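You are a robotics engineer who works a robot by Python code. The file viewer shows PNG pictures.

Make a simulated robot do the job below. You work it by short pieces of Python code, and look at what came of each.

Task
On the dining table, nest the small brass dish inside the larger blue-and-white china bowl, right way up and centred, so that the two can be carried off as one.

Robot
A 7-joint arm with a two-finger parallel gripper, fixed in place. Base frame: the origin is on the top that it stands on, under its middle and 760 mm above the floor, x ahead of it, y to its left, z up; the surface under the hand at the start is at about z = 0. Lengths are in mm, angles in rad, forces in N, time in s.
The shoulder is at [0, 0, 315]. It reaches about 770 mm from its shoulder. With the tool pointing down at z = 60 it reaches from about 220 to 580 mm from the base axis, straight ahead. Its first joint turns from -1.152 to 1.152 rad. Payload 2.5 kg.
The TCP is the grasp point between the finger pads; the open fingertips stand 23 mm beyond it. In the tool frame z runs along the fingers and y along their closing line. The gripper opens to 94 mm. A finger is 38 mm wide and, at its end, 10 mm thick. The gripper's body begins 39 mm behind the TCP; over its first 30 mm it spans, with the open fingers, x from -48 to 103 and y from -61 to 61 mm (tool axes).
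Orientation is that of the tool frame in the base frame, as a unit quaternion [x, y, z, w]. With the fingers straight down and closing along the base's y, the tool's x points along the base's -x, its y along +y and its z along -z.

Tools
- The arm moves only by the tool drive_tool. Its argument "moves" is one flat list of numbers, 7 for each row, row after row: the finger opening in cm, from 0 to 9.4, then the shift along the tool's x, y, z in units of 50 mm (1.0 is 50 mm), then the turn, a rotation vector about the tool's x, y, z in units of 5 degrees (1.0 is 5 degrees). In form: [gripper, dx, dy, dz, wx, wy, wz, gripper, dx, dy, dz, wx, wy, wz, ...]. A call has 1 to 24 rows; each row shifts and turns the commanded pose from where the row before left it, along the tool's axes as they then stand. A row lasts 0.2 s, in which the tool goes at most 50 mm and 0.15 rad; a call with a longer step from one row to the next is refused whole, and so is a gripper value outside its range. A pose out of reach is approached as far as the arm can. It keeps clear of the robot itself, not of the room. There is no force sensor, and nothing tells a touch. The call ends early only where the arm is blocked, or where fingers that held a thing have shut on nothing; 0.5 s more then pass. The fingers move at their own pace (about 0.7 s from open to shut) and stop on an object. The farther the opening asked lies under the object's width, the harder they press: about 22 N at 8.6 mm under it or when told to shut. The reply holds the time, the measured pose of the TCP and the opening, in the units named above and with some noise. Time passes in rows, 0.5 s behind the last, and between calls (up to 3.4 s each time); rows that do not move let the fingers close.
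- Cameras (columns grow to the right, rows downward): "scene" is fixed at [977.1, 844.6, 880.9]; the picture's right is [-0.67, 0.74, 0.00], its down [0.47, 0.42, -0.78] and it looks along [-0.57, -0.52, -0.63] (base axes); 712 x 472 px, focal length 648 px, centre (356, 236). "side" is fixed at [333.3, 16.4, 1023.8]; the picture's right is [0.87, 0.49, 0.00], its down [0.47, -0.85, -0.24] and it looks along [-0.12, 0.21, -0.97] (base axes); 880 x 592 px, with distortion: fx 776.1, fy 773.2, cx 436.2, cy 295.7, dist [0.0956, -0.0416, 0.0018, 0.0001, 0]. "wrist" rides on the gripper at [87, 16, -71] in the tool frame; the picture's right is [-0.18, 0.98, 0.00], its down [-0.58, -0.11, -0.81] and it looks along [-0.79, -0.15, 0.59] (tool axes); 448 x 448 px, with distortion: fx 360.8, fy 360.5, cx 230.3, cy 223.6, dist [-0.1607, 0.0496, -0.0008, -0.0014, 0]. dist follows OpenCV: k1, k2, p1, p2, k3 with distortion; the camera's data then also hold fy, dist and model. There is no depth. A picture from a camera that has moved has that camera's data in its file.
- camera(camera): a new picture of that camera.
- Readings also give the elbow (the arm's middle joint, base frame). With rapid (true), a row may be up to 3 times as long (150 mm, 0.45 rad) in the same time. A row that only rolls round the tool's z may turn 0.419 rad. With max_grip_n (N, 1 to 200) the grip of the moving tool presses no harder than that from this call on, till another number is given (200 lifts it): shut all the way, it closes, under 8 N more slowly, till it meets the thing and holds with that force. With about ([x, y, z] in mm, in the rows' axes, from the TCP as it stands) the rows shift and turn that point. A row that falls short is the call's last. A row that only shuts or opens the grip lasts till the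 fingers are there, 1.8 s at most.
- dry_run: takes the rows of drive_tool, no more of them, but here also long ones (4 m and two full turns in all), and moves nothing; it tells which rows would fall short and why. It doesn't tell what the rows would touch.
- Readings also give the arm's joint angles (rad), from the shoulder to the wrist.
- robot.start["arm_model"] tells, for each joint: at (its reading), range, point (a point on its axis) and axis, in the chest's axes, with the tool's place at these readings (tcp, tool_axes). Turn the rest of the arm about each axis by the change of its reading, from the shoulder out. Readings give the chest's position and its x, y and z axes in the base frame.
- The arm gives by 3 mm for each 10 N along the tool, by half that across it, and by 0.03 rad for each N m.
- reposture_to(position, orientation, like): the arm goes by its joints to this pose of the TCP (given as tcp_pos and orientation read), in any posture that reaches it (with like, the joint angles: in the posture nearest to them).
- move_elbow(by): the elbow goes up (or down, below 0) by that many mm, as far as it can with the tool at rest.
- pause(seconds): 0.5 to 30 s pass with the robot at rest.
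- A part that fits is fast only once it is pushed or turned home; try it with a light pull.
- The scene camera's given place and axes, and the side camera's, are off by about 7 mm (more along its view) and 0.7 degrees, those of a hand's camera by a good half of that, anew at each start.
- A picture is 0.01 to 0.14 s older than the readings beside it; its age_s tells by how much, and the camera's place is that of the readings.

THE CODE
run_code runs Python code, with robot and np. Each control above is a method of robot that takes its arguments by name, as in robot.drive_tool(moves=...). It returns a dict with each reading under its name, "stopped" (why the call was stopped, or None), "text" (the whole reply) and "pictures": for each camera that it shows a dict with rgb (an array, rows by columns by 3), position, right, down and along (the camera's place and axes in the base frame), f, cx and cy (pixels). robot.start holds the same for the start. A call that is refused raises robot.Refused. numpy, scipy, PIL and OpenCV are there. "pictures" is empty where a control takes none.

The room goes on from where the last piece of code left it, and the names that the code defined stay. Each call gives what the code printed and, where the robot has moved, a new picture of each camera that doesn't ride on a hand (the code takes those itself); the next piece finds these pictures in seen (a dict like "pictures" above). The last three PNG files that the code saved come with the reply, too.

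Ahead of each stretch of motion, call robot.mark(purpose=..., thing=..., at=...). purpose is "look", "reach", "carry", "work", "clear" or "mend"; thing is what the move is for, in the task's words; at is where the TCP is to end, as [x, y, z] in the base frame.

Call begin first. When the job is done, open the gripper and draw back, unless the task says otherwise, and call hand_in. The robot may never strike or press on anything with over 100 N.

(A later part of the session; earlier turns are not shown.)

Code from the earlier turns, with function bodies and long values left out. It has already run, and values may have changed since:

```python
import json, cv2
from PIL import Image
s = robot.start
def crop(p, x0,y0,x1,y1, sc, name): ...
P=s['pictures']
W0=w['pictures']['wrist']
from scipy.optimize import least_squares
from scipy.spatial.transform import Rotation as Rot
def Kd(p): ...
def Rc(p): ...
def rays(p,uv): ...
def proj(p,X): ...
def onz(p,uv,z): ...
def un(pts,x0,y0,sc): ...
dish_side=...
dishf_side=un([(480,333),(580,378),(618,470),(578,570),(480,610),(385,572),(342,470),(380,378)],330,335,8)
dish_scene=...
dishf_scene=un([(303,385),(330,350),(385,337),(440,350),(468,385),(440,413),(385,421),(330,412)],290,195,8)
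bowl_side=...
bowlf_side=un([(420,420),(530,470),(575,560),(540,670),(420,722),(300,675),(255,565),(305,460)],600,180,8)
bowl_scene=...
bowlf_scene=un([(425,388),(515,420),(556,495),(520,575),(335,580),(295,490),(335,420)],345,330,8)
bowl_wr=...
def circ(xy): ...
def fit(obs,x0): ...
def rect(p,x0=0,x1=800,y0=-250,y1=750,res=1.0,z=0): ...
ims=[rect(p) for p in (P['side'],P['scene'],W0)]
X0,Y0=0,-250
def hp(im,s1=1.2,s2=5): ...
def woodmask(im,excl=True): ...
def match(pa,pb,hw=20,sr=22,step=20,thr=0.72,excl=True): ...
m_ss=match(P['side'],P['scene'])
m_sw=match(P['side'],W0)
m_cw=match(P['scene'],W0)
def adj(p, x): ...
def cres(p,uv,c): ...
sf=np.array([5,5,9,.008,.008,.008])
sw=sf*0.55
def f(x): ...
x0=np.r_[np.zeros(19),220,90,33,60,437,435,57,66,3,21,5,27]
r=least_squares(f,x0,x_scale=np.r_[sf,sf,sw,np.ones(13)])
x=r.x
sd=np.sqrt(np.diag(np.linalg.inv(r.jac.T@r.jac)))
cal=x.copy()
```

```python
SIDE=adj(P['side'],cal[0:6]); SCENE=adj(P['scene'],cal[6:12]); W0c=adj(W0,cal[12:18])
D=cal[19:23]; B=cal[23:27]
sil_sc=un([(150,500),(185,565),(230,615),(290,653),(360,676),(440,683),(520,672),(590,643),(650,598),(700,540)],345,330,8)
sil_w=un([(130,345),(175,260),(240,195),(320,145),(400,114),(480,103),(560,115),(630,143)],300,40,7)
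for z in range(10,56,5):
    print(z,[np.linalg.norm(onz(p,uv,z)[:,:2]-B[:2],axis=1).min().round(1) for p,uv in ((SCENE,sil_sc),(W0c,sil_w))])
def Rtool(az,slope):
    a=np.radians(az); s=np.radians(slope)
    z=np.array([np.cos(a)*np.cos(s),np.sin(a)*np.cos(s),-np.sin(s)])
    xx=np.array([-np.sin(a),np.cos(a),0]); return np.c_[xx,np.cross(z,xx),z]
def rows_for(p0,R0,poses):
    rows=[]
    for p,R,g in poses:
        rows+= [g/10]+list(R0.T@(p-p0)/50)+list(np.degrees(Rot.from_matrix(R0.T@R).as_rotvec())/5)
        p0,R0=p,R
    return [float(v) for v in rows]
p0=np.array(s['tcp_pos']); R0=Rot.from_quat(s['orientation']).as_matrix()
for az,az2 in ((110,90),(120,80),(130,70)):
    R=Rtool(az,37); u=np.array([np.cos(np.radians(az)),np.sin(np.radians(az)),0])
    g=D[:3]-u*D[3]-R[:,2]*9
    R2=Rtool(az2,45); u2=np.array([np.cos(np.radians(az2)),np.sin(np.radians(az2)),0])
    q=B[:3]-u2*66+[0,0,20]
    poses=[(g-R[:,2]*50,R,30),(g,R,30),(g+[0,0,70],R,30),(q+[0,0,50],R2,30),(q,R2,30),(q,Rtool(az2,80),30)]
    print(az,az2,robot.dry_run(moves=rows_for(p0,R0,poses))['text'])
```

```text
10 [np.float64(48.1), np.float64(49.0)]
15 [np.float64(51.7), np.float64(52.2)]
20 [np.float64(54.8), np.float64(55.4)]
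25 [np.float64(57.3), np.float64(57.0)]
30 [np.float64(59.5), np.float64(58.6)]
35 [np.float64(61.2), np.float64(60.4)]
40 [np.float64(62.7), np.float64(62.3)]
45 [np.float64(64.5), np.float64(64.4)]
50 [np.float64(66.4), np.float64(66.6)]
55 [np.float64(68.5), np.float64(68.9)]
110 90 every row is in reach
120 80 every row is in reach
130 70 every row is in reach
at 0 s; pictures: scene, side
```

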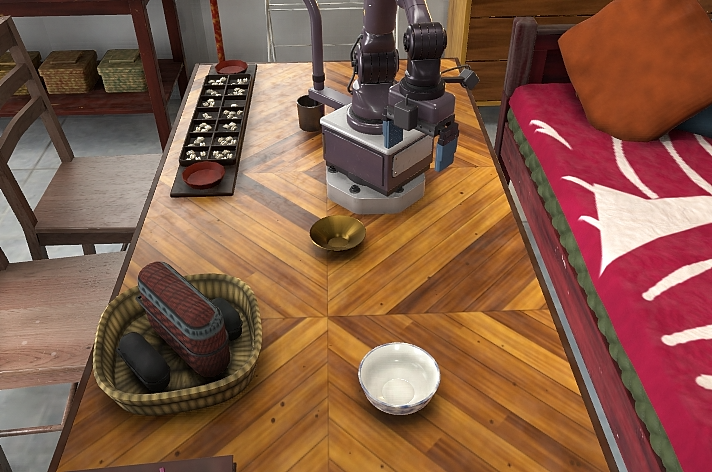

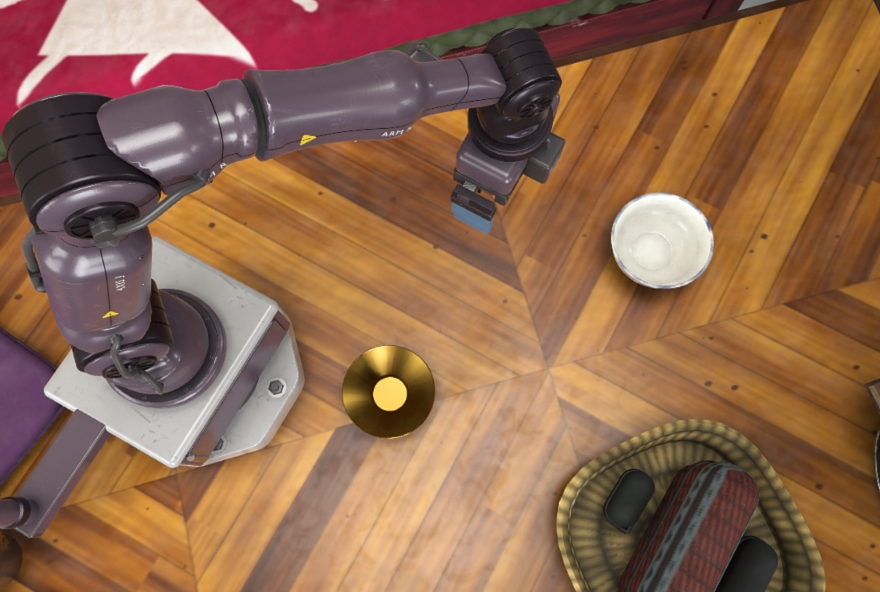

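```python
import time, itertools
def segd(r,z,a,b):
    d=np.subtract(b,a); t=np.clip(((r-a[0])*d[0]+(z-a[1])*d[1])/(d@d),0,1)
    er=r-a[0]-t*d[0]; ez=z-a[1]-t*d[1]; n=np.hypot(er,ez)+1e-9
    return n,er/n,ez/n
def mkbowl(prof):
    rr,zz=np.meshgrid(np.arange(0,100,0.1),np.arange(0,110,0.1),indexing='ij')
    best=np.full(rr.shape,1e9); nr=best*0; nz=best*0
    for a,b in zip(prof[:-1],prof[1:]):
        n,er,ez=segd(rr,zz,a,b); m=n<best; best[m]=n[m]; nr[m]=er[m]; nz[m]=ez[m]
    return best,nr,nz,prof[-1]
BW=mkbowl([(0,4),(27,4),(40,9),(48,15),(53,22),(56.5,31),(59.5,41),(61.8,48),(64,54.3)])
DA,DB,TH=(22,-13.),(58.6,15.3),0.8
def sim(q0,fing,mub,mup,T,BW=BW,dt=2e-4,rec=False):
    # plane of symmetry: x toward the far side, z up; th>0 lifts the far side. fing(t)-> tip of lower pad x,z, slope, opening
    q=q0.copy(); v=np.zeros_like(q); n=len(q); N=14
    ph=(np.arange(N)+.5)/N*np.pi; cx,cy=np.cos(ph),np.sin(ph)
    M=2*N+3; ft=np.zeros((n,M,3)); k=np.r_[np.full(2*N,4e4),np.full(3,1.5e5)]; cdm=k*1.6e-3
    mu=np.c_[np.repeat(mub[:,None],2*N,1),np.repeat(mup[:,None],3,1)]
    Pn=np.zeros((n,M,3)); Nn=np.zeros((n,M,3)); pen=np.zeros((n,M)); Vo=np.zeros((n,M,3)); log=[]; fmax=np.zeros(n)
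    fp=fing(0)
    for it in range(int(T/dt)):
        F=fing((it+1)*dt); fv=[(a-b)/dt for a,b in zip(F,fp)]; fp=F; fx,fz,be,op=F
        c,s_=np.cos(q[:,2:]),np.sin(q[:,2:]); X,Z=q[:,0:1],q[:,1:2]
        px=X+c*DB[0]*cx-s_*DB[1]; pz=Z+s_*DB[0]*cx+c*DB[1]; py=DB[0]*cy; r=np.hypot(px,py)
        i=np.clip(np.rint(r*10).astype(int),0,999); j=np.clip(np.rint(pz*10).astype(int),0,1099)
        nr,nz=BW[1][i,j],BW[2][i,j]
        pen[:,:N]=2+TH-(BW[0][i,j]+nr*(r-i/10)+nz*(pz-j/10))
        Pn[:,:N,0]=px;Pn[:,:N,2]=pz;Nn[:,:N,0]=nr*px/r;Nn[:,:N,1]=nr*py/r;Nn[:,:N,2]=nz
        cb,sb=np.cos(be),np.sin(be)
        wx=np.c_[np.tile(BW[3][0]*cx,(n,1)),fx-cb-sb,fx-cb+sb*(op+1)]; wz=np.c_[np.full((n,N),BW[3][1]),fz+sb-cb,fz+sb+cb*(op+1)]; wy=np.r_[BW[3][0]*cy,0,18]
        lx=c*(wx-X)+s_*(wz-Z); lz=-s_*(wx-X)+c*(wz-Z); r=np.hypot(lx,wy)
        d,er,ez=segd(r,lz,DA,DB); sl=slice(N,2*N+2)
        pen[:,sl]=np.r_[np.full(N,2.),1,1]+TH-d; ex=-er*lx/r
        Pn[:,sl,0]=wx;Pn[:,sl,2]=wz;Nn[:,sl,0]=c*ex+s_*ez;Nn[:,sl,1]=-er*wy/r;Nn[:,sl,2]=s_*ex-c*ez
        ax=(X-c*DB[0]-s_*DB[1])[:,0]; az=(Z-s_*DB[0]+c*DB[1])[:,0]
        al=(ax-fx)*cb-(az-fz)*sb; up=(ax-fx)*sb+(az-fz)*cb
        pen[:,-1]=np.where((al<-1)&(up>-2),TH-up,-1); Pn[:,-1,0]=ax;Pn[:,-1,2]=az;Nn[:,-1,0]=sb;Nn[:,-1,2]=cb
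        Vo[:,-3:,0]=fv[0][:,None]+fv[2][:,None]*(Pn[:,-3:,2]-fz[:,None]); Vo[:,-3:,2]=fv[1][:,None]-fv[2][:,None]*(Pn[:,-3:,0]-fx[:,None])
        rx=Pn[...,0]-X; rz=Pn[...,2]-Z
        V=-Vo.copy(); V[...,0]+=v[:,0:1]-v[:,2:]*rz; V[...,2]+=v[:,1:2]+v[:,2:]*rx
        vn=np.einsum('ijk,ijk->ij',V,Nn); fn=np.where(pen>0,np.maximum(k*pen-cdm*vn,0),0); Vt=V-vn[...,None]*Nn
        ft-=k[:,None]*Vt*dt; ft-=np.einsum('ijk,ijk->ij',ft,Nn)[...,None]*Nn
        tot=ft-cdm[:,None]*Vt*.5; sc=np.minimum(1,mu*fn/(np.sqrt(np.einsum('ijk,ijk->ij',tot,tot))+1e-9))[...,None]; ft*=sc
        Fo=fn[...,None]*Nn+tot*sc
        fmax=np.maximum(fmax,-Fo[:,-3:,2].sum(1)/9810)
        v[:,0]+=dt*Fo[...,0].sum(1); v[:,1]+=dt*(Fo[...,2].sum(1)-9810); v[:,2]+=dt*(rx*Fo[...,2]-rz*Fo[...,0]).sum(1)/950
        q+=dt*v
        if rec and it%100==0: log.append(q.copy())
    return q,fmax,np.array(log)
def fclear(fx,fz,be,lip=(64,54.3)):
    # least gap between the lower finger and the bowl's lip
    g=1e9
    for y in (0,10,18):
        lx=-np.sqrt(lip[0]**2-y*y); al=(lx-fx)*np.cos(be)-(lip[1]-fz)*np.sin(be); up=(lx-fx)*np.sin(be)+(lip[1]-fz)*np.cos(be)
        for a0,t in ((0,10),(-20,14)):
            g=np.minimum(g,np.hypot(np.maximum(al-a0,0),np.maximum(-t-up,0))-2)
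    return g
def start(d,zn,zf,L):
    th=np.arcsin((zf-zn)/(2*DB[0])); c,s_=np.cos(th),np.sin(th)
    q=np.c_[d+s_*DB[1],(zn+zf)/2-c*DB[1],th]; be=np.arctan2(DB[1]-DA[1],DB[0]-DA[0])-th
    ex=d-c*DB[0]; return q,be,ex
for L in (12,16):
  for d in (0,3,6,10):
    for zn in np.arange(60,85,.5):
        q,be,ex=start(np.array([d]),np.array([zn]),np.array([56.]),L)
        if fclear(ex+L*np.cos(be)-TH*np.sin(be),zn-L*np.sin(be)-TH*np.cos(be),be)>1.5: print(L,d,zn,np.degrees(be)); break
def ramp(t,tau=0.1): t=np.maximum(t,0); return t-tau*(1-np.exp(-t/tau))
mus=[(.3,1.),(.5,1.),(.5,1.5),(.9,1.),(.9,1.5)]
cases=[(d,zn,zf,sp,ang) for d,zn,zf in ((0,74,50),(3,72,55),(6,70,58),(10,67,61)) for sp in (60,250) for ang in (0,30)]
A=np.array([c+m for c in cases for m in mus],float); L=14
q0,be0,ex=start(A[:,0],A[:,1],A[:,2],L)
fx0=ex+L*np.cos(be0)-TH*np.sin(be0); fz0=A[:,1]-L*np.sin(be0)-TH*np.cos(be0)
def fing(t):
    sft=A[:,3]*ramp(t-0.15); a=np.radians(A[:,4])
    return fx0-sft*np.cos(a),fz0+sft*np.sin(a),be0,np.full(len(A),min(4+t*130,20))
t0=time.time(); q,fm,_=sim(q0,fing,A[:,5],A[:,6],0.9); print(time.time()-t0)
for c,rw,z in zip(cases,np.degrees(q[:,2]).reshape(-1,len(mus)),q[:,1].reshape(-1,len(mus))): print(c,rw.round(0),z.round(0))
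```

```text
12 0 71.5 [45.31]
12 3 68.5 [43.83]
12 6 65.5 [42.36]
12 10 64.0 [41.63]
16 0 71.5 [45.31]
16 3 68.5 [43.83]
16 6 66.0 [42.61]
16 10 66.0 [42.61]
1.8376977443695068
(0, 74, 50, 60, 0) [-15. -13. -14. -11. -12.] [32. 32. 32. 32. 32.]
(0, 74, 50, 60, 30) [-13. -11. -12.  -9. -10.] [32. 32. 32. 32. 32.]
(0, 74, 50, 250, 0) [-18. -15. -16. -11. -13.] [32. 32. 32. 32. 32.]
(0, 74, 50, 250, 30) [-17. -14. -15.  -8. -11.] [33. 32. 33. 32. 32.]
(3, 72, 55, 60, 0) [-15. -14. -14. -12. -13.] [32. 32. 32. 32. 32.]
(3, 72, 55, 60, 30) [-14. -11. -12.  -9. -10.] [32. 32. 32. 32. 32.]
(3, 72, 55, 250, 0) [-22. -18. -20. -12. -14.] [33. 32. 33. 32. 32.]
(3, 72, 55, 250, 30) [-19. -16. -17. -13. -14.] [33. 33. 33. 32. 33.]
(6, 70, 58, 60, 0) [-15. -14. -14.  11. -13.] [32. 32. 32. 32. 32.]
(6, 70, 58, 60, 30) [-14. -12. -12.  10. -11.] [32. 32. 32. 31. 32.]
(6, 70, 58, 250, 0) [-18. -10. -19.  11.  -3.] [32. 31. 32. 32. 31.]
(6, 70, 58, 250, 30) [-20. -12. -20.   9.  -8.] [33. 31. 33. 31. 31.]
(10, 67, 61, 60, 0) [-15. -14. -14.  18. -13.] [32. 32. 32. 33. 32.]
(10, 67, 61, 60, 30) [-15. -14. -13.  18. -12.] [32. 32. 32. 32. 32.]
(10, 67, 61, 250, 0) [-17. -12. -18.  18.  -6.] [32. 31. 32. 33. 31.]
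(10, 67, 61, 250, 30) [-19. -14. -20.  18.  -9.] [33. 31. 33. 32. 31.]
at 0 s; pictures: none, as the robot has not moved
```

```python
def far_touch(d,zn,BW=BW):
    # height of the far edge at which the dish first touches the bowl
    ph=np.linspace(0,np.pi,30); cx,cy=np.cos(ph),np.sin(ph)
    for zf in np.arange(75,30,-.1):
        q,be,ex=start(np.array([d]),np.array([zn]),np.array([zf]),0); X,Z,th=q[0]; c,s_=np.cos(th),np.sin(th)
        px=X+c*DB[0]*cx-s_*DB[1]; pz=Z+s_*DB[0]*cx+c*DB[1]; r=np.hypot(px,DB[0]*cy)
        g=BW[0][np.rint(r*10).astype(int),np.rint(pz*10).astype(int)].min()
        wx=BW[3][0]*cx; wz=BW[3][1]; lx=c*(wx-X)+s_*(wz-Z); lz=-s_*(wx-X)+c*(wz-Z)
        g=min(g,segd(np.hypot(lx,BW[3][0]*cy),lz,DA,DB)[0].min())
        if g<2+TH+.2: return zf
    return 30
mus=[(.3,1.),(.5,.8),(.5,1.),(.5,1.5),(.9,1.),(.9,1.5)]
L=15
cases=[(d,zn,round(far_touch(d,zn),1),bf,sp) for d,zn in ((2,73),(4,73),(6,73),(8,73),(10,73),(14,72)) for bf in (60,70,80,88) for sp in (60,)]
A=np.array([c+m for c in cases for m in mus],float)
q0,be0,ex=start(A[:,0],A[:,1],A[:,2],L)
def fing(t):
    f=np.clip((t-.15)/1.0,0,1); be=be0+(np.radians(A[:,3])-be0)*f; sft=A[:,4]*ramp(t-1.2)
    return ex+L*np.cos(be)-TH*np.sin(be)-sft,A[:,1]-L*np.sin(be)-TH*np.cos(be),be,np.full(len(A),min(4+t*130,28))
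cl=np.min([fclear(*fing(t)[:3]) for t in np.arange(0,2,.02)],axis=0)
q,fm,_=sim(q0,fing,A[:,5],A[:,6],2.0)
for c,rw,z,g in zip(cases,np.degrees(q[:,2]).reshape(-1,len(mus)),q[:,1].reshape(-1,len(mus)),cl[::len(mus)]): print(np.array(c),rw.round(0),z.round(0),g.round(1))
```

```text
[ 2.  73.  50.5 60.  60. ] [-14. -13. -13. -13. -12. -13.] [32. 32. 32. 32. 32. 32.] -1.7
[ 2.  73.  50.5 70.  60. ] [-14. -14. -14. -14. -10. -12.] [32. 32. 32. 32. 32. 32.] -1.1
[ 2.  73.  50.5 80.  60. ] [-13. -14. -14. -13.  -1. -10.] [32. 32. 32. 32. 32. 32.] -0.9
[ 2.  73.  50.5 88.  60. ] [-10. -11. -12.  26.  -0.  -6.] [32. 32. 32. 69. 32. 32.] -0.9
[ 4.  73.  56.5 60.  60. ] [-14. -14. -14. -14.   5. -13.] [32. 32. 32. 32. 31. 32.] -1.6
[ 4.  73.  56.5 70.  60. ] [-15.   5. -10. -14.   5.   5.] [32. 31. 32. 32. 31. 31.] -1.1
[ 4.  73.  56.5 80.  60. ] [-13.   6.   6. -12.   6.   6.] [32. 31. 31. 32. 31. 31.] -0.4
[ 4.  73.  56.5 88.  60. ] [4. 6. 6. 4. 7. 7.] [31. 31. 31. 31. 31. 31.] -0.4
[ 6.  73.  57.8 60.  60. ] [  4.   9.   9. -11.  10.  10.] [31. 31. 31. 32. 31. 31.] -1.7
[ 6.  73.  57.8 70.  60. ] [ 9.  9.  9.  9. 10. 10.] [31. 31. 31. 31. 31. 32.] -1.1
[ 6.  73.  57.8 80.  60. ] [10. 10. 10. 10. 10. 11.] [31. 31. 31. 31. 32. 32.] 0.1
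[ 6.  73.  57.8 88.  60. ] [10. 11. 11. 11. 12. 12.] [31. 31. 31. 31. 32. 32.] 0.4
[ 8.  73.  59.1 60.  60. ] [-12.  12.  12. -12.  14.  14.] [32. 31. 31. 32. 32. 32.] -1.7
[ 8.  73.  59.1 70.  60. ] [12. 13. 13. 13. 14. 14.] [31. 31. 31. 31. 32. 32.] -1.1
[ 8.  73.  59.1 80.  60. ] [13. 13. 13. 14. 15. 15.] [31. 31. 31. 31. 32. 32.] 0.1
[ 8.  73.  59.1 88.  60. ] [14. 15. 15. 15. 16. 16.] [31. 31. 31. 31. 32. 32.] 1.3
[10.  73.  60.4 60.  60. ] [-13.  17.  17. -12.  18.  18.] [32. 32. 32. 32. 32. 32.] -1.7
[10.  73.  60.4 70.  60. ] [15. 17. 17. 17. 18. 18.] [31. 32. 32. 32. 32. 32.] -1.1
[10.  73.  60.4 80.  60. ] [16. 18. 18. 18. 18. 18.] [31. 32. 32. 32. 32. 33.] 0.1
[10.  73.  60.4 88.  60. ] [17. 19. 19. 19. 17. 17.] [32. 32. 32. 32. 33. 33.] 1.3
[14.  72.  63.5 60.  60. ] [-15.  21.  21. -14.  18.  18.] [32. 33. 33. 32. 33. 33.] -2.0
[14.  72.  63.5 70.  60. ] [19. 21. 21. 21. 20. 20.] [32. 33. 33. 33. 34. 34.] -2.0
[14.  72.  63.5 80.  60. ] [17. 20. 20. 20. 18. 18.] [33. 33. 33. 33. 33. 33.] -0.9
[14.  72.  63.5 88.  60. ] [15. 19. 18. 19. 17. 17.] [33. 33. 33. 33. 33. 33.] 0.3
at 0 s; pictures: none, as the robot has not moved
```

```python
BWs={'flare':BW,
 'cone':mkbowl([(0,4),(27,4),(40,9),(48,15),(53,22),(57,31),(64,54.3)]),
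 'sphere':mkbowl([(0,4),(27,4)]+[(np.sqrt(64.9**2-(65-z)**2),z) for z in np.linspace(8,54.3,25)]),
 'deep':mkbowl([(0,4),(27,4),(40,9),(49,15),(55,22),(59,31),(61.3,40),(62.2,48),(64,54.3)])}
mb=np.array([.3,.5,.7,1.0]); n=len(mb)
for name,bw in BWs.items():
    q0,_,_=start(np.zeros(n),np.full(n,50.),np.full(n,50.),0)
    far=lambda t:(np.full(n,-200.),np.full(n,200.),np.full(n,1.5),np.full(n,10.))
    ql,_,_=sim(q0,far,mb,np.ones(n),.5,bw)
    zs=ql[0,1]+DB[1]
    q0,_,_=start(np.zeros(n),np.full(n,zs+16),np.full(n,zs-13),0)
    q1,_,_=sim(q0,far,mb,np.ones(n),.5,bw)
    for xp in (-50,-44):
        zend=zs-(DB[0]-np.hypot(xp,18))*0.773+1.8/0.79-1+0.7
        def fing(t): return np.full(n,xp-61.),np.full(n,max(zend,zs+12-20*t)),np.full(n,np.pi/2),np.full(n,60.)
        q2,fm,_=sim(q1,fing,mb,np.ones(n),1.3,bw)
        print(name,'seat',zs.round(1),xp,np.degrees(q1[:,2]).round(0),'->',np.degrees(q2[:,2]).round(1),'force/weight',fm.round(1))
```

```text
flare seat 46.8 -50 [-16. -16. -16. -15.] -> [ -9.9  -9.5 -11.3 -12.9] force/weight [20.  24.7 30.7 34.6]
flare seat 46.8 -44 [-16. -16. -16. -15.] -> [-12.  -11.2 -10.9 -10.6] force/weight [12.1 15.7 18.7 21.9]
cone seat 45.5 -50 [-18. -16. -16. -15.] -> [-9.  -8.6 -8.6 -9.9] force/weight [16.2 20.5 25.  30. ]
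cone seat 45.5 -44 [-18. -16. -16. -15.] -> [-12.8 -12.  -11.8 -11.3] force/weight [14.5 18.3 21.8 26.7]
sphere seat 44.1 -50 [-19. -16. -15. -15.] -> [-19.6 -18.5 -17.6  -5.7] force/weight [-0.   0.4  0.5 16.8]
sphere seat 44.1 -44 [-19. -16. -15. -15.] -> [-5.1 -5.9 -6.1 -6.4] force/weight [11.4  7.  11.1 13.1]
deep seat 39.7 -50 [-15. -15. -15. -15.] -> [-4.6 -4.3 -4.1 -4. ] force/weight [ 9.5 12.3 15.5 21. ]
deep seat 39.7 -44 [-15. -15. -15. -15.] -> [-8.4 -7.9 -8.2 -9.5] force/weight [13.8 17.5 21.9 28.4]
at 0 s; pictures: none, as the robot has not moved
```

```python
for name,bw in BWs.items():
    n=len(mb)
    q0,_,_=start(np.zeros(n),np.full(n,50.),np.full(n,50.),0)
    far=lambda t:(np.full(n,-200.),np.full(n,200.),np.full(n,1.5),np.full(n,10.))
    ql,_,_=sim(q0,far,mb,np.ones(n),.4,bw); zs=ql[0,1]+DB[1]
    q0,_,_=start(np.zeros(n),np.full(n,zs+14),np.full(n,zs-11),0)
    q1,_,_=sim(q0,far,mb,np.ones(n),.4,bw)
    angs=np.array([35,45,55,62,70.]); Q=np.tile(q1,(len(angs),1)); an=np.radians(np.repeat(angs,n)); MB=np.tile(mb,len(angs)); n=len(Q)
    lx=-50; lz=DB[1]-(DB[0]-np.hypot(lx,18))*0.773+1.8/0.79
    c,s_=np.cos(Q[:,2]),np.sin(Q[:,2]); wx=Q[:,0]+c*lx-s_*lz; wz=Q[:,1]+s_*lx+c*lz; S=(wz-(zs-DB[1]+lz))/np.sin(an)
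    def fing(t):
        sft=np.minimum(S,20*t-1); return wx+sft*np.cos(an)-61,wz-sft*np.sin(an)-1,np.full(n,np.pi/2),np.full(n,60.)
    q2,fm,_=sim(Q,fing,MB,np.ones(n),1.3,bw)
    for a_,t_,f_ in zip(angs,np.degrees(q2[:,2]).reshape(len(angs),-1),fm.reshape(len(angs),-1)): print(name,a_,t_.round(1),f_.round(1))
```

```text
flare 35.0 [-15.8 -14.3 -13.5 -13.5] [2.8 2.6 2.5 2.5]
flare 45.0 [-16.1 -14.3 -13.6 -13.5] [1.3 1.1 0.9 0.9]
flare 55.0 [-11.5  -9.2  -7.9  -8.9] [0.5 1.  1.7 3.6]
flare 62.0 [-5.2 -4.5 -4.  -4.4] [1.  2.2 3.4 4.3]
flare 70.0 [-2.5 -2.5 -2.1 -2.7] [ 4.5  6.7  8.3 11.7]
cone 35.0 [-15.2 -14.  -14.  -13.2] [2.7 2.6 2.6 2.5]
cone 45.0 [-15.5 -14.3 -14.2 -13.3] [1.3 1.1 1.  0.9]
cone 55.0 [-12.5  -9.9  -9.8  -8.4] [0.6 1.2 1.7 2.7]
cone 62.0 [-6.2 -5.2 -5.2 -4.6] [1.  2.1 2.8 4.2]
cone 70.0 [-3.  -3.1 -3.  -2.4] [3.3 6.  7.1 8. ]
sphere 35.0 [-16.3 -14.8 -14.3 -14.1] [2.7 2.6 2.7 2.7]
sphere 45.0 [-16.3 -14.8 -14.3 -14.1] [1.2 1.8 2.  2.1]
sphere 55.0 [-13.8 -12.2 -11.8 -12. ] [2.4 2.6 2.9 5. ]
sphere 62.0 [-11.3 -10.3 -10.1 -10.1] [2.4 2.8 3.7 5. ]
sphere 70.0 [-9.1 -8.5 -8.5 -8.6] [2.4 3.9 5.2 6.6]
deep 35.0 [-11.9 -12.2 -12.4 -12.6] [2.3 2.4 2.4 2.4]
deep 45.0 [-12.  -12.3 -12.5 -12.6] [0.7 0.7 0.8 0.8]
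deep 55.0 [-9.1 -9.6 -9.5 -8.7] [3.3 3.8 5.  5.3]
deep 62.0 [-7.3 -7.9 -7.9 -7.2] [ 5.7  8.1 10.6 11.9]
deep 70.0 [-5.5 -6.3 -6.4 -6. ] [ 7.1 11.3 14.7 17.3]
at 0 s; pictures: none, as the robot has not moved
```

```python
from scipy.spatial.transform import Slerp
cmd={'p':np.array(s['tcp_pos'],float),'R':Rot.from_quat(s['orientation']).as_matrix(),'g':94.}
def ease(n):
    w=np.sin(np.pi*(np.arange(n)+.5)/n)**0.7; return np.cumsum(w)/w.sum()
def bez(ps,t):
    ps=[np.array(p,float) for p in ps]
    while len(ps)>1: ps=[a+(b-a)*t for a,b in zip(ps[:-1],ps[1:])]
    return ps[0]
def path(p,R,g,n,via=()):
    sl=Slerp([0,1],Rot.from_matrix([cmd['R'],R])); cp=[cmd['p'],*via,p]
    ts=np.linspace(0,1,200); pts=np.array([bez(cp,t) for t in ts]); sa=np.r_[0,np.cumsum(np.linalg.norm(np.diff(pts,axis=0),axis=1)+1e-9)]; sa/=sa[-1]
    return [(bez(cp,np.interp(f,sa,ts)),sl(min(f,1)).as_matrix(),cmd['g']+(g-cmd['g'])*min(f,1)) for f in ease(n)]
def go(poses,**kw):
    r=robot.drive_tool(moves=rows_for(cmd['p'],cmd['R'],poses),**kw)
    cmd['p'],cmd['R'],cmd['g']=poses[-1]
    print(r['text']); print('stopped',r['stopped'],'err',np.array(r['tcp_pos'])-cmd['p'],np.degrees(Rot.from_matrix(cmd['R'].T@Rot.from_quat(r['orientation']).as_matrix()).as_rotvec()))
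    return r
def uv_(az): return np.array([np.cos(np.radians(az)),np.sin(np.radians(az)),0])
AZ=110; Rg=Rtool(AZ,37); grasp=D[:3]-uv_(AZ)*D[3]-Rg[:,2]*9
pre=grasp-Rg[:,2]*32
poses=path(pre,Rg,22,13,via=[pre+[0,15,130]])
print(robot.dry_run(moves=rows_for(cmd['p'],cmd['R'],poses))['text'])
robot.mark(purpose='reach',thing='small brass dish',at=[float(v) for v in grasp])
r1=go(poses)
w1=robot.camera(camera='wrist'); W1=w1['pictures']['wrist']
Image.fromarray(W1['rgb']).resize((1344,1344),Image.BICUBIC).save('w.png')
```

```text
every row is in reach
t: 3.3
tcp_pos: [253.7, 4.0, 56.4]
orientation: [-0.155, 0.881, 0.441, -0.079]
grip_width: 21.2
joint angles: [0.225, 1.007, -0.178, 2.042, 0.915, 1.105, -1.587]
elbow: [260.2, -61.1, 454.0]
joints allow a turn about the tool's z of: [4.887, -2.269]
chest position: [0.2, 0.8, 314.6]
chest axes: [[1.0, 0.0, 0.0], [0.0, 1.0, 0.0], [0.0, 0.0, 1.0]]
stopped None err [-0.81  0.16 -1.91] [-0.21  0.11  0.1 ]
at 3 s; pictures: scene, side, w.png
```

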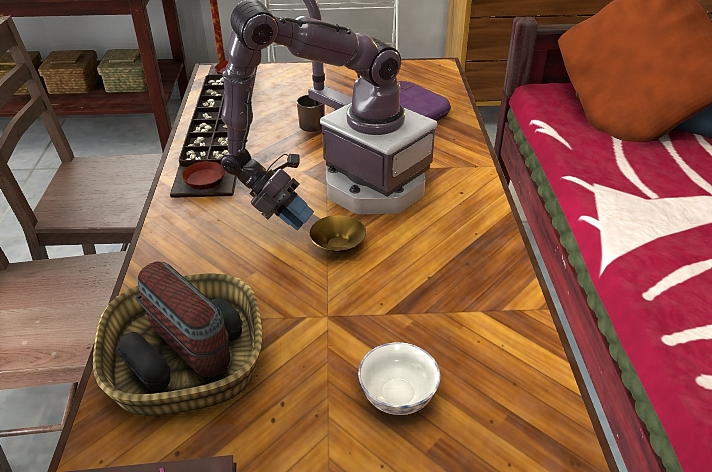

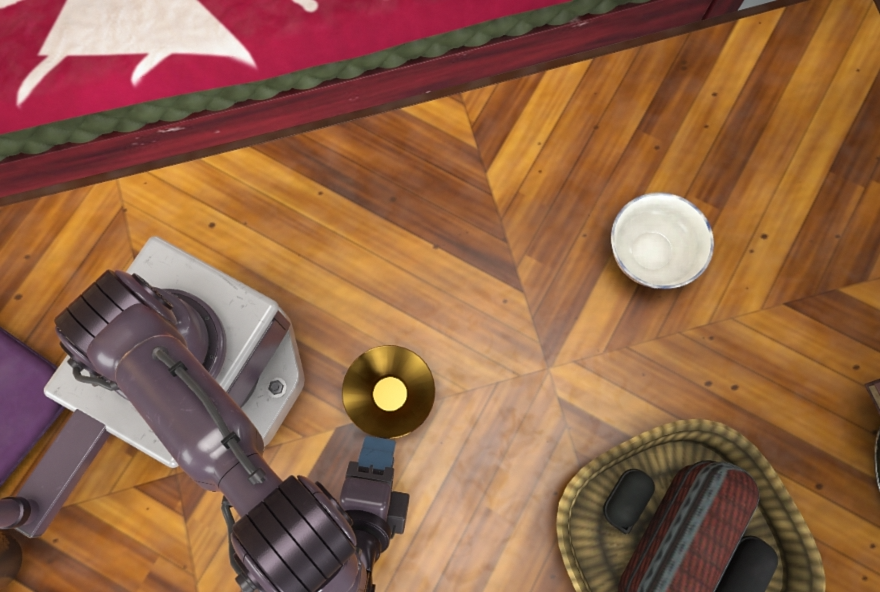

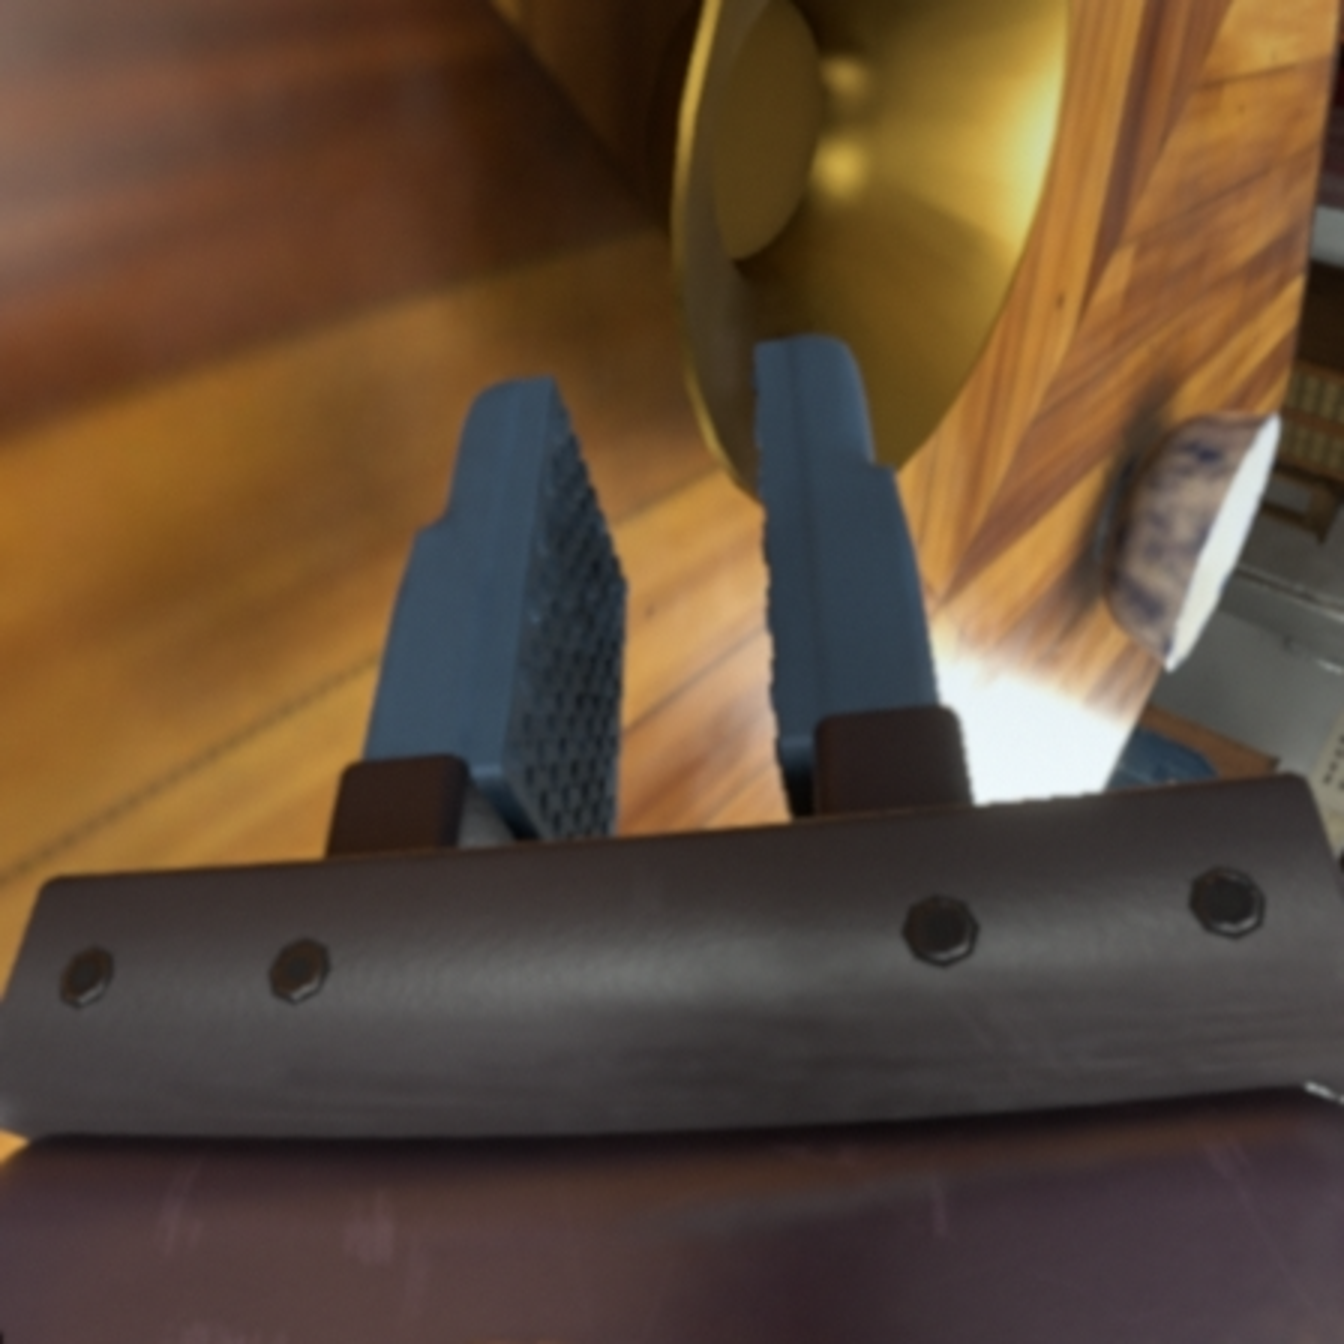

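```python
print(w1['text'])
def avgpic(cam,n=4):
    ws=[robot.camera(camera=cam) for _ in range(n)]; ps=[w['pictures'][cam] for w in ws]; q=dict(ps[0])
    q['rgb']=np.mean([p['rgb'] for p in ps],axis=0).round().astype('u1')
    for k in ('position','right','down','along'): q[k]=np.mean([p[k] for p in ps],axis=0)
    q['ws']=ws; return q
W1=avgpic('wrist'); print([(w.get('t'),w.get('tcp_pos'),w.get('grip_width'),w['pictures']['wrist']['position']) for w in W1['ws']])
def ring(c,r,n=72,R=np.eye(3)):
    a=np.linspace(0,2*np.pi,n,endpoint=False); return np.array(c)+np.c_[r*np.cos(a),r*np.sin(a),0*a]@R.T
def show(p,box,sc,name,sets=(),gam=1.0,rgb=None):
    x0,y0,x1,y1=box; im=(p['rgb'] if rgb is None else rgb)[y0:y1,x0:x1]
    im=(255*(im/255.)**gam).astype('u1'); im=cv2.resize(im,None,fx=sc,fy=sc,interpolation=cv2.INTER_CUBIC)
    for pts,col in sets:
        for u,v in proj(p,pts):
            if abs(u)<2000 and abs(v)<2000: cv2.circle(im,(int(round((u-x0+.5)*sc)),int(round((v-y0+.5)*sc))),2,col,-1)
    Image.fromarray(im).save(name)
def fpts(p,R,g):
    o=[]
    for sy in (-1,1):
        for sx in (-19,19):
            o+=[(sx,sy*g/2,z) for z in (23,13,3,-7,-17)]+[(sx,sy*(g/2+10),23)]
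    return np.array(o)@R.T+p
p1=np.array(r1['tcp_pos']);R1=Rot.from_quat(r1['orientation']).as_matrix()
W1c=adj(W1,cal[12:18])
sets=[(ring(D[:3],D[3]),(0,255,0)),(ring([D[0],D[1],6],22,24),(0,255,0)),(ring(B[:3],B[3],36),(255,0,0)),(fpts(p1,R1,21.2),(255,0,255))]
show(W1c,(140,0,380,240),5,'a.png',sets,0.7)
show(W1c,(350,120,440,240),10,'b.png',sets,0.7)
S1=avgpic('side'); C1=avgpic('scene')
show(SIDE,(330,390,430,490),10,'c.png',sets,0.7,rgb=S1['rgb'])
```

```text
taken
[(None, None, None, array([188.4, -69.9, 112.6])), (None, None, None, array([188.4, -69.9, 112.6])), (None, None, None, array([188.4, -69.9, 112.6])), (None, None, None, array([188.4, -69.9, 112.6]))]
at 3 s; pictures: a.png, b.png, c.png
```

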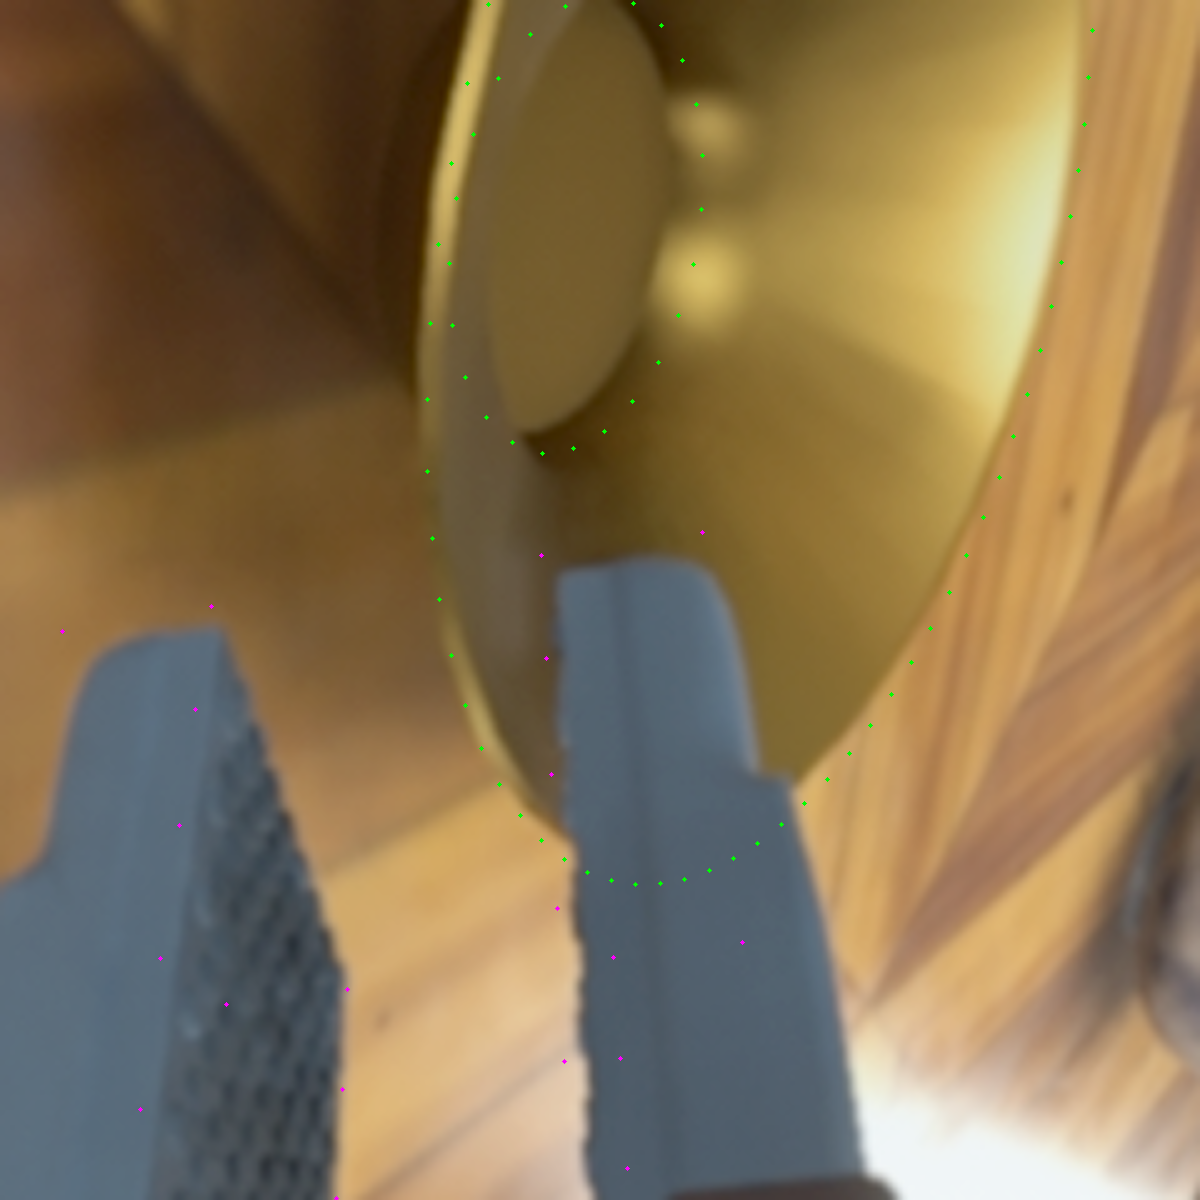

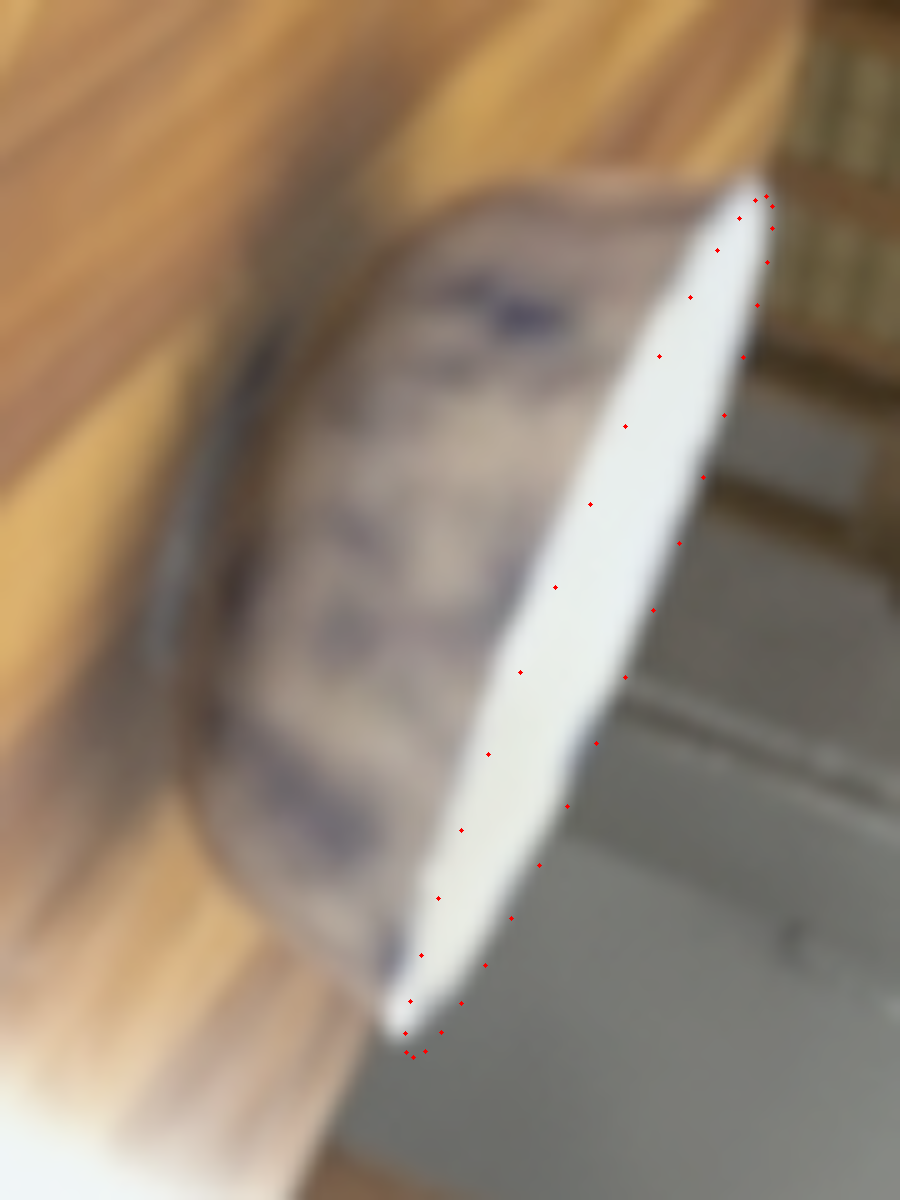

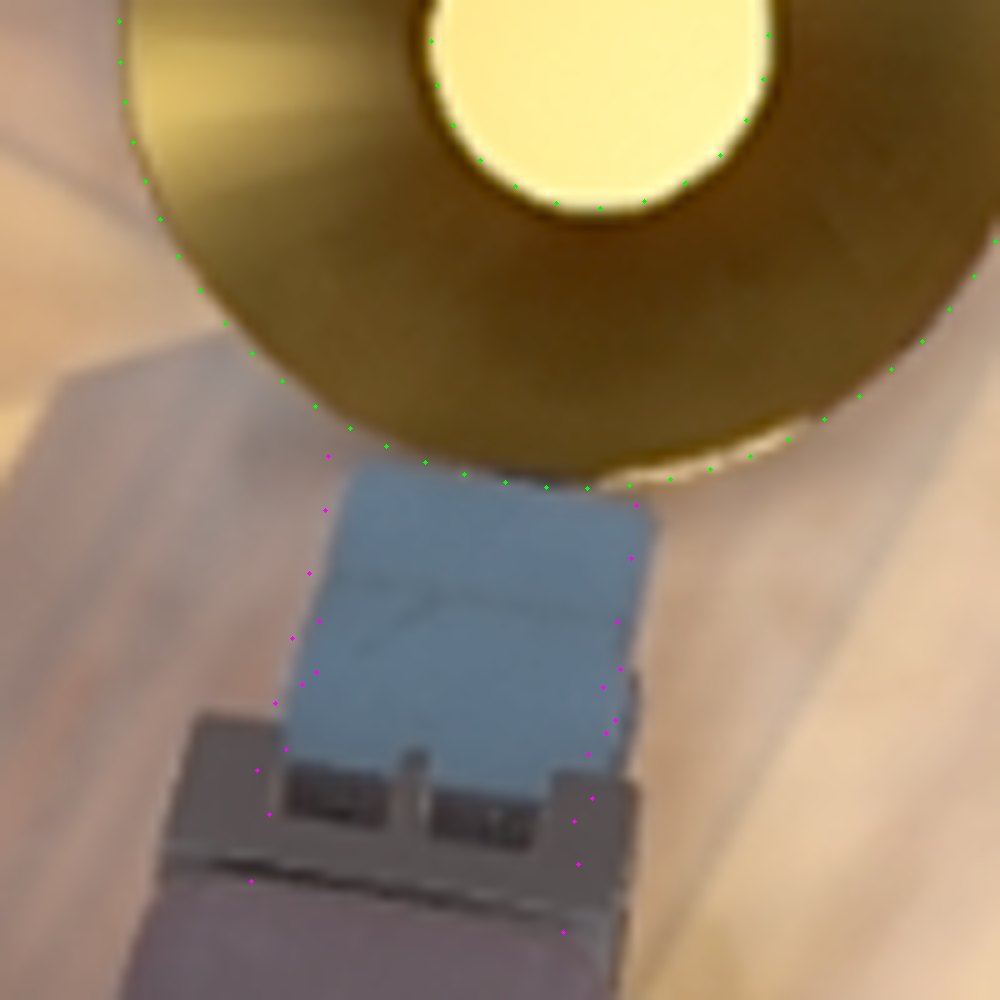

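```python
dish_w1=un([(473,5),(448,100),(430,210),(419,340),(420,460),(431,580),(452,690),(484,757),(530,812),(565,840),(810,765),(870,693),(930,595),(985,475),(1030,340),(1058,220),(1076,100),(1081,10)],140,0,5)
dishf_w1=un([(632,8),(662,70),(671,160),(660,255),(630,340),(580,408),(530,434)],140,0,5)
bowl_w1=un([(757,174),(397,1043)],350,120,10)
g1=21.5
FO=[('w1',(19,g1/2,23),un([(556,572)],140,0,5)),('w1',(19,-g1/2,23),un([(221,625)],140,0,5)),('w1',(-19,-g1/2,23),un([(346,975)],140,0,5)),
    ('w0',(19,-47,23),un([(175,286)],0,0,2)),('w0',(-19,-47,23),un([(110,820)],100,0,4)),('w0',(19,47,23),un([(455,428)],300,40,7)),('w0',(-19,47,23),un([(1022,705)],100,0,4)),
    ('s1',(19,g1/2+7,23),un([(357,458)],330,390,10)),('s1',(-19,g1/2+7,23),un([(660,506)],330,390,10)),
    ('s0',(19,-54,23),un([(143,765)],430,90,6)),('s0',(-19,-54,23),un([(345,868)],430,90,6)),
    ('c0',(-19,-47,23),un([(168,772)],360,20,6)),('c0',(19,-47,23),un([(258,720)],360,20,6)),('c0',(-19,47,23),un([(452,905)],360,20,6))]
Sx=dict(P['side']); Sx['rgb']=S1['rgb']; Cx=dict(P['scene']); Cx['rgb']=C1['rgb']
m_s1=match(Sx,W1,sr=12,thr=.6,step=10); m_ss2=match(Sx,Cx); print(len(m_s1[0]),len(m_ss2[0]))
def pres(p,uv,pts):
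    # distance in px of each picked point from a projected closed curve
    c=proj(p,pts); a=c; d=np.roll(c,-1,0)-c; e=uv[:,None]-a[None]
    t=np.clip((e*d).sum(-1)/(d*d).sum(-1),0,1); o=e-t[...,None]*d; n=np.linalg.norm(o,axis=-1); k=n.argmin(1); i=np.arange(len(uv))
    return n[i,k]*np.sign(d[k,0]*o[i,k,1]-d[k,1]*o[i,k,0])
def f(x,v=False):
    a=adj(P['side'],x[0:6]); b=adj(P['scene'],x[6:12]); c=adj(W0,x[12:18]+x[31:37]); e=adj(W1,x[12:18]+x[37:43]); zt=x[18]
    sn=np.array([.3,.3,.3,.002,.002,.002])
    r=[x[0:6]/sf,x[6:12]/sf,x[12:18]/sw,[zt/0.5],x[31:37]/sn,x[37:43]/sn]
    for (u,w_),p,q in ((m_ss2,a,b),(m_sw,a,c),(m_cw,b,c),(m_s1,a,e)):
        if len(u): r.append((onz(p,u,zt)-onz(q,w_,zt))[:,:2].ravel()/1.0)
    D=x[19:23]; B=x[23:27]
    r+= [cres(a,dish_side,D)/.7,cres(b,dish_scene,D)/1,cres(a,bowl_side,B)/.7,cres(b,bowl_scene,B)/1,cres(c,bowl_wr,B)/1]
    Df=np.r_[D[:2],x[27:29]]; Bf=np.r_[B[:2],x[29:31]]
    r+= [cres(a,dishf_side,Df)/.7,cres(a,bowlf_side,Bf)/1,cres(b,bowlf_scene,Bf)/1]
    r+= [pres(e,dish_w1,ring(D[:3],D[3],180)),pres(e,dishf_w1,ring(Df[:3],Df[3])),pres(e,bowl_w1,ring(B[:3],B[3]))]
    if v: print(r[-3:])
    for k,pt,uv in FO:
        cam={'w0':adj(W0,x[12:18]),'w1':adj(W1,x[12:18]),'s0':a,'s1':a,'c0':b}[k]; pp,RR=(p1,R1) if k[1]=='1' else (p0,R0)
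        r.append((proj(cam,RR@np.array(pt)+pp)-uv).ravel()/(1.5 if k[0]=='w' else .7))
        if v: print(k,pt,r[-1])
    return np.concatenate(r)
r=least_squares(f,np.r_[cal,np.zeros(12)],x_scale=np.r_[sf,sf,sw,np.ones(13),sw,sw]); x=r.x; f(x,True)
sd=np.sqrt(np.diag(np.linalg.inv(r.jac.T@r.jac)))
print('rms',np.std(r.fun),'zt',x[18])
for n,sl in (('side',slice(0,6)),('scene',slice(6,12)),('wrist',slice(12,18)),('n0',slice(31,37)),('n1',slice(37,43))): print(n,x[sl][:3],np.degrees(x[sl][3:]))
print('dish',x[19:23],sd[19:23],'floor',x[27:29]); print('bowl',x[23:27],sd[23:27],'floor',x[29:31])
cal2=x.copy()
```

```text
46 140
[array([-0.31,  0.07, -0.1 , -0.26, -0.46, -0.1 ,  1.14,  0.61, -0.49, -0.6 , -0.56, -0.15,  0.09,  0.26,  0.33,  0.32,  0.34, -0.03]), array([-0.09,  0.06, -0.3 , -0.11,  0.12,  0.25,  0.08]), array([0.21, 1.02])]
w1 (19, 10.75, 23) [-1.92  0.38]
w1 (19, -10.75, 23) [ 0.14 -0.25]
w1 (-19, -10.75, 23) [0.54 1.73]
w0 (19, -47, 23) [ 1.19 -2.34]
w0 (-19, -47, 23) [2.08 0.64]
w0 (19, 47, 23) [-1.25 -2.04]
w0 (-19, 47, 23) [-0.77  1.78]
s1 (19, 17.75, 23) [0.11 2.16]
s1 (-19, 17.75, 23) [0.05 2.32]
s0 (19, -54, 23) [-0.68 -2.64]
s0 (-19, -54, 23) [ 0.45 -1.33]
c0 (-19, -47, 23) [1.44 1.06]
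c0 (19, -47, 23) [0.74 1.09]
c0 (-19, 47, 23) [-1.74 -0.9 ]
rms 0.44942132136773444 zt -0.42885009392070106
side [ -1.35  -6.06 -11.2 ] [-0.16 -0.05 -0.09]
scene [ 1.3  -3.07 -6.55] [ 0.07 -0.44  0.03]
wrist [ 0.99 -0.05 -4.87] [ 0.06  0.11 -0.07]
n0 [ 0.08  0.   -0.14] [0.06 0.06 0.01]
n1 [ 0.04  0.14 -0.03] [-0.05 -0.04 -0.01]
dish [219.54  89.55  33.54  60.13] [0.35 0.36 0.36 0.15] floor [ 2.43 22.87]
bowl [435.67 436.42  54.66  66.59] [0.8  0.61 0.44 0.17] floor [ 5.76 27.43]
at 3 s; pictures: none, as the robot has not moved
```

```python
SIDE=adj(P['side'],cal2[0:6]); SCENE=adj(P['scene'],cal2[6:12]); W1c=adj(W1,cal2[12:18]); D=cal2[19:23]; B=cal2[23:27]
W1b=avgpic('wrist',12); C1b=avgpic('scene',12)
def stretch(rgb,box,sc,name,lo=0,hi=150):
    x0,y0,x1,y1=box; im=np.clip((rgb[y0:y1,x0:x1].astype('f4')-lo)/(hi-lo),0,1)**.8*255
    Image.fromarray(cv2.resize(im,None,fx=sc,fy=sc,interpolation=cv2.INTER_CUBIC).clip(0,255).astype('u1')).save(name)
stretch(W1b['rgb'],(200,0,310,130),9,'a.png')
stretch(C1b['rgb'],(305,210,371,260),16,'b.png')
occ=un([(585,0),(545,50),(510,120),(490,200),(487,280),(498,360),(520,425)],140,0,5)
for z in range(34,6,-2): print(z,np.linalg.norm(onz(W1c,occ,z)[:,:2]-D[:2],axis=1).round(1))
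# bowl seen square on
cdir=B[:2]-W1c['position'][:2]; cdir/=np.linalg.norm(cdir); lat=np.array([cdir[1],-cdir[0],0])
aa,zz=np.meshgrid(np.arange(-80,80,.125),np.arange(75,-15,-.125))
uv=proj(W1c,np.r_[B[:2],0]+aa.reshape(-1,1)*lat+zz.reshape(-1,1)*[0,0,1]).astype('f4')
im=cv2.remap(W1b['rgb'],uv[:,0].reshape(aa.shape),uv[:,1].reshape(aa.shape),cv2.INTER_CUBIC)
for a_ in range(0,1280,80):
    for z_ in range(40,720,80): cv2.circle(im,(a_,z_),2,(0,255,0),-1)
Image.fromarray(im).save('c.png')
```

```text
34 [48.8 51.5 53.4 54.  53.1 51.  48.1]
32 [46.1 48.8 50.7 51.2 50.3 48.3 45.5]
30 [43.5 46.1 48.  48.5 47.6 45.6 42.9]
28 [41.  43.4 45.3 45.8 44.9 42.9 40.4]
26 [38.4 40.8 42.6 43.  42.2 40.3 37.9]
24 [36.  38.2 39.9 40.3 39.4 37.7 35.5]
22 [33.6 35.6 37.2 37.6 36.7 35.1 33.1]
20 [31.4 33.1 34.5 34.8 34.  32.6 30.9]
18 [29.2 30.7 31.9 32.1 31.4 30.1 28.8]
16 [27.2 28.3 29.2 29.4 28.7 27.7 26.9]
14 [25.4 25.9 26.6 26.7 26.  25.4 25.2]
12 [23.8 23.7 24.  23.9 23.4 23.2 23.8]
10 [22.5 21.7 21.4 21.2 20.8 21.1 22.6]
8 [21.5 19.8 19.  18.5 18.3 19.3 21.8]
at 3 s; pictures: a.png, b.png, c.png
```

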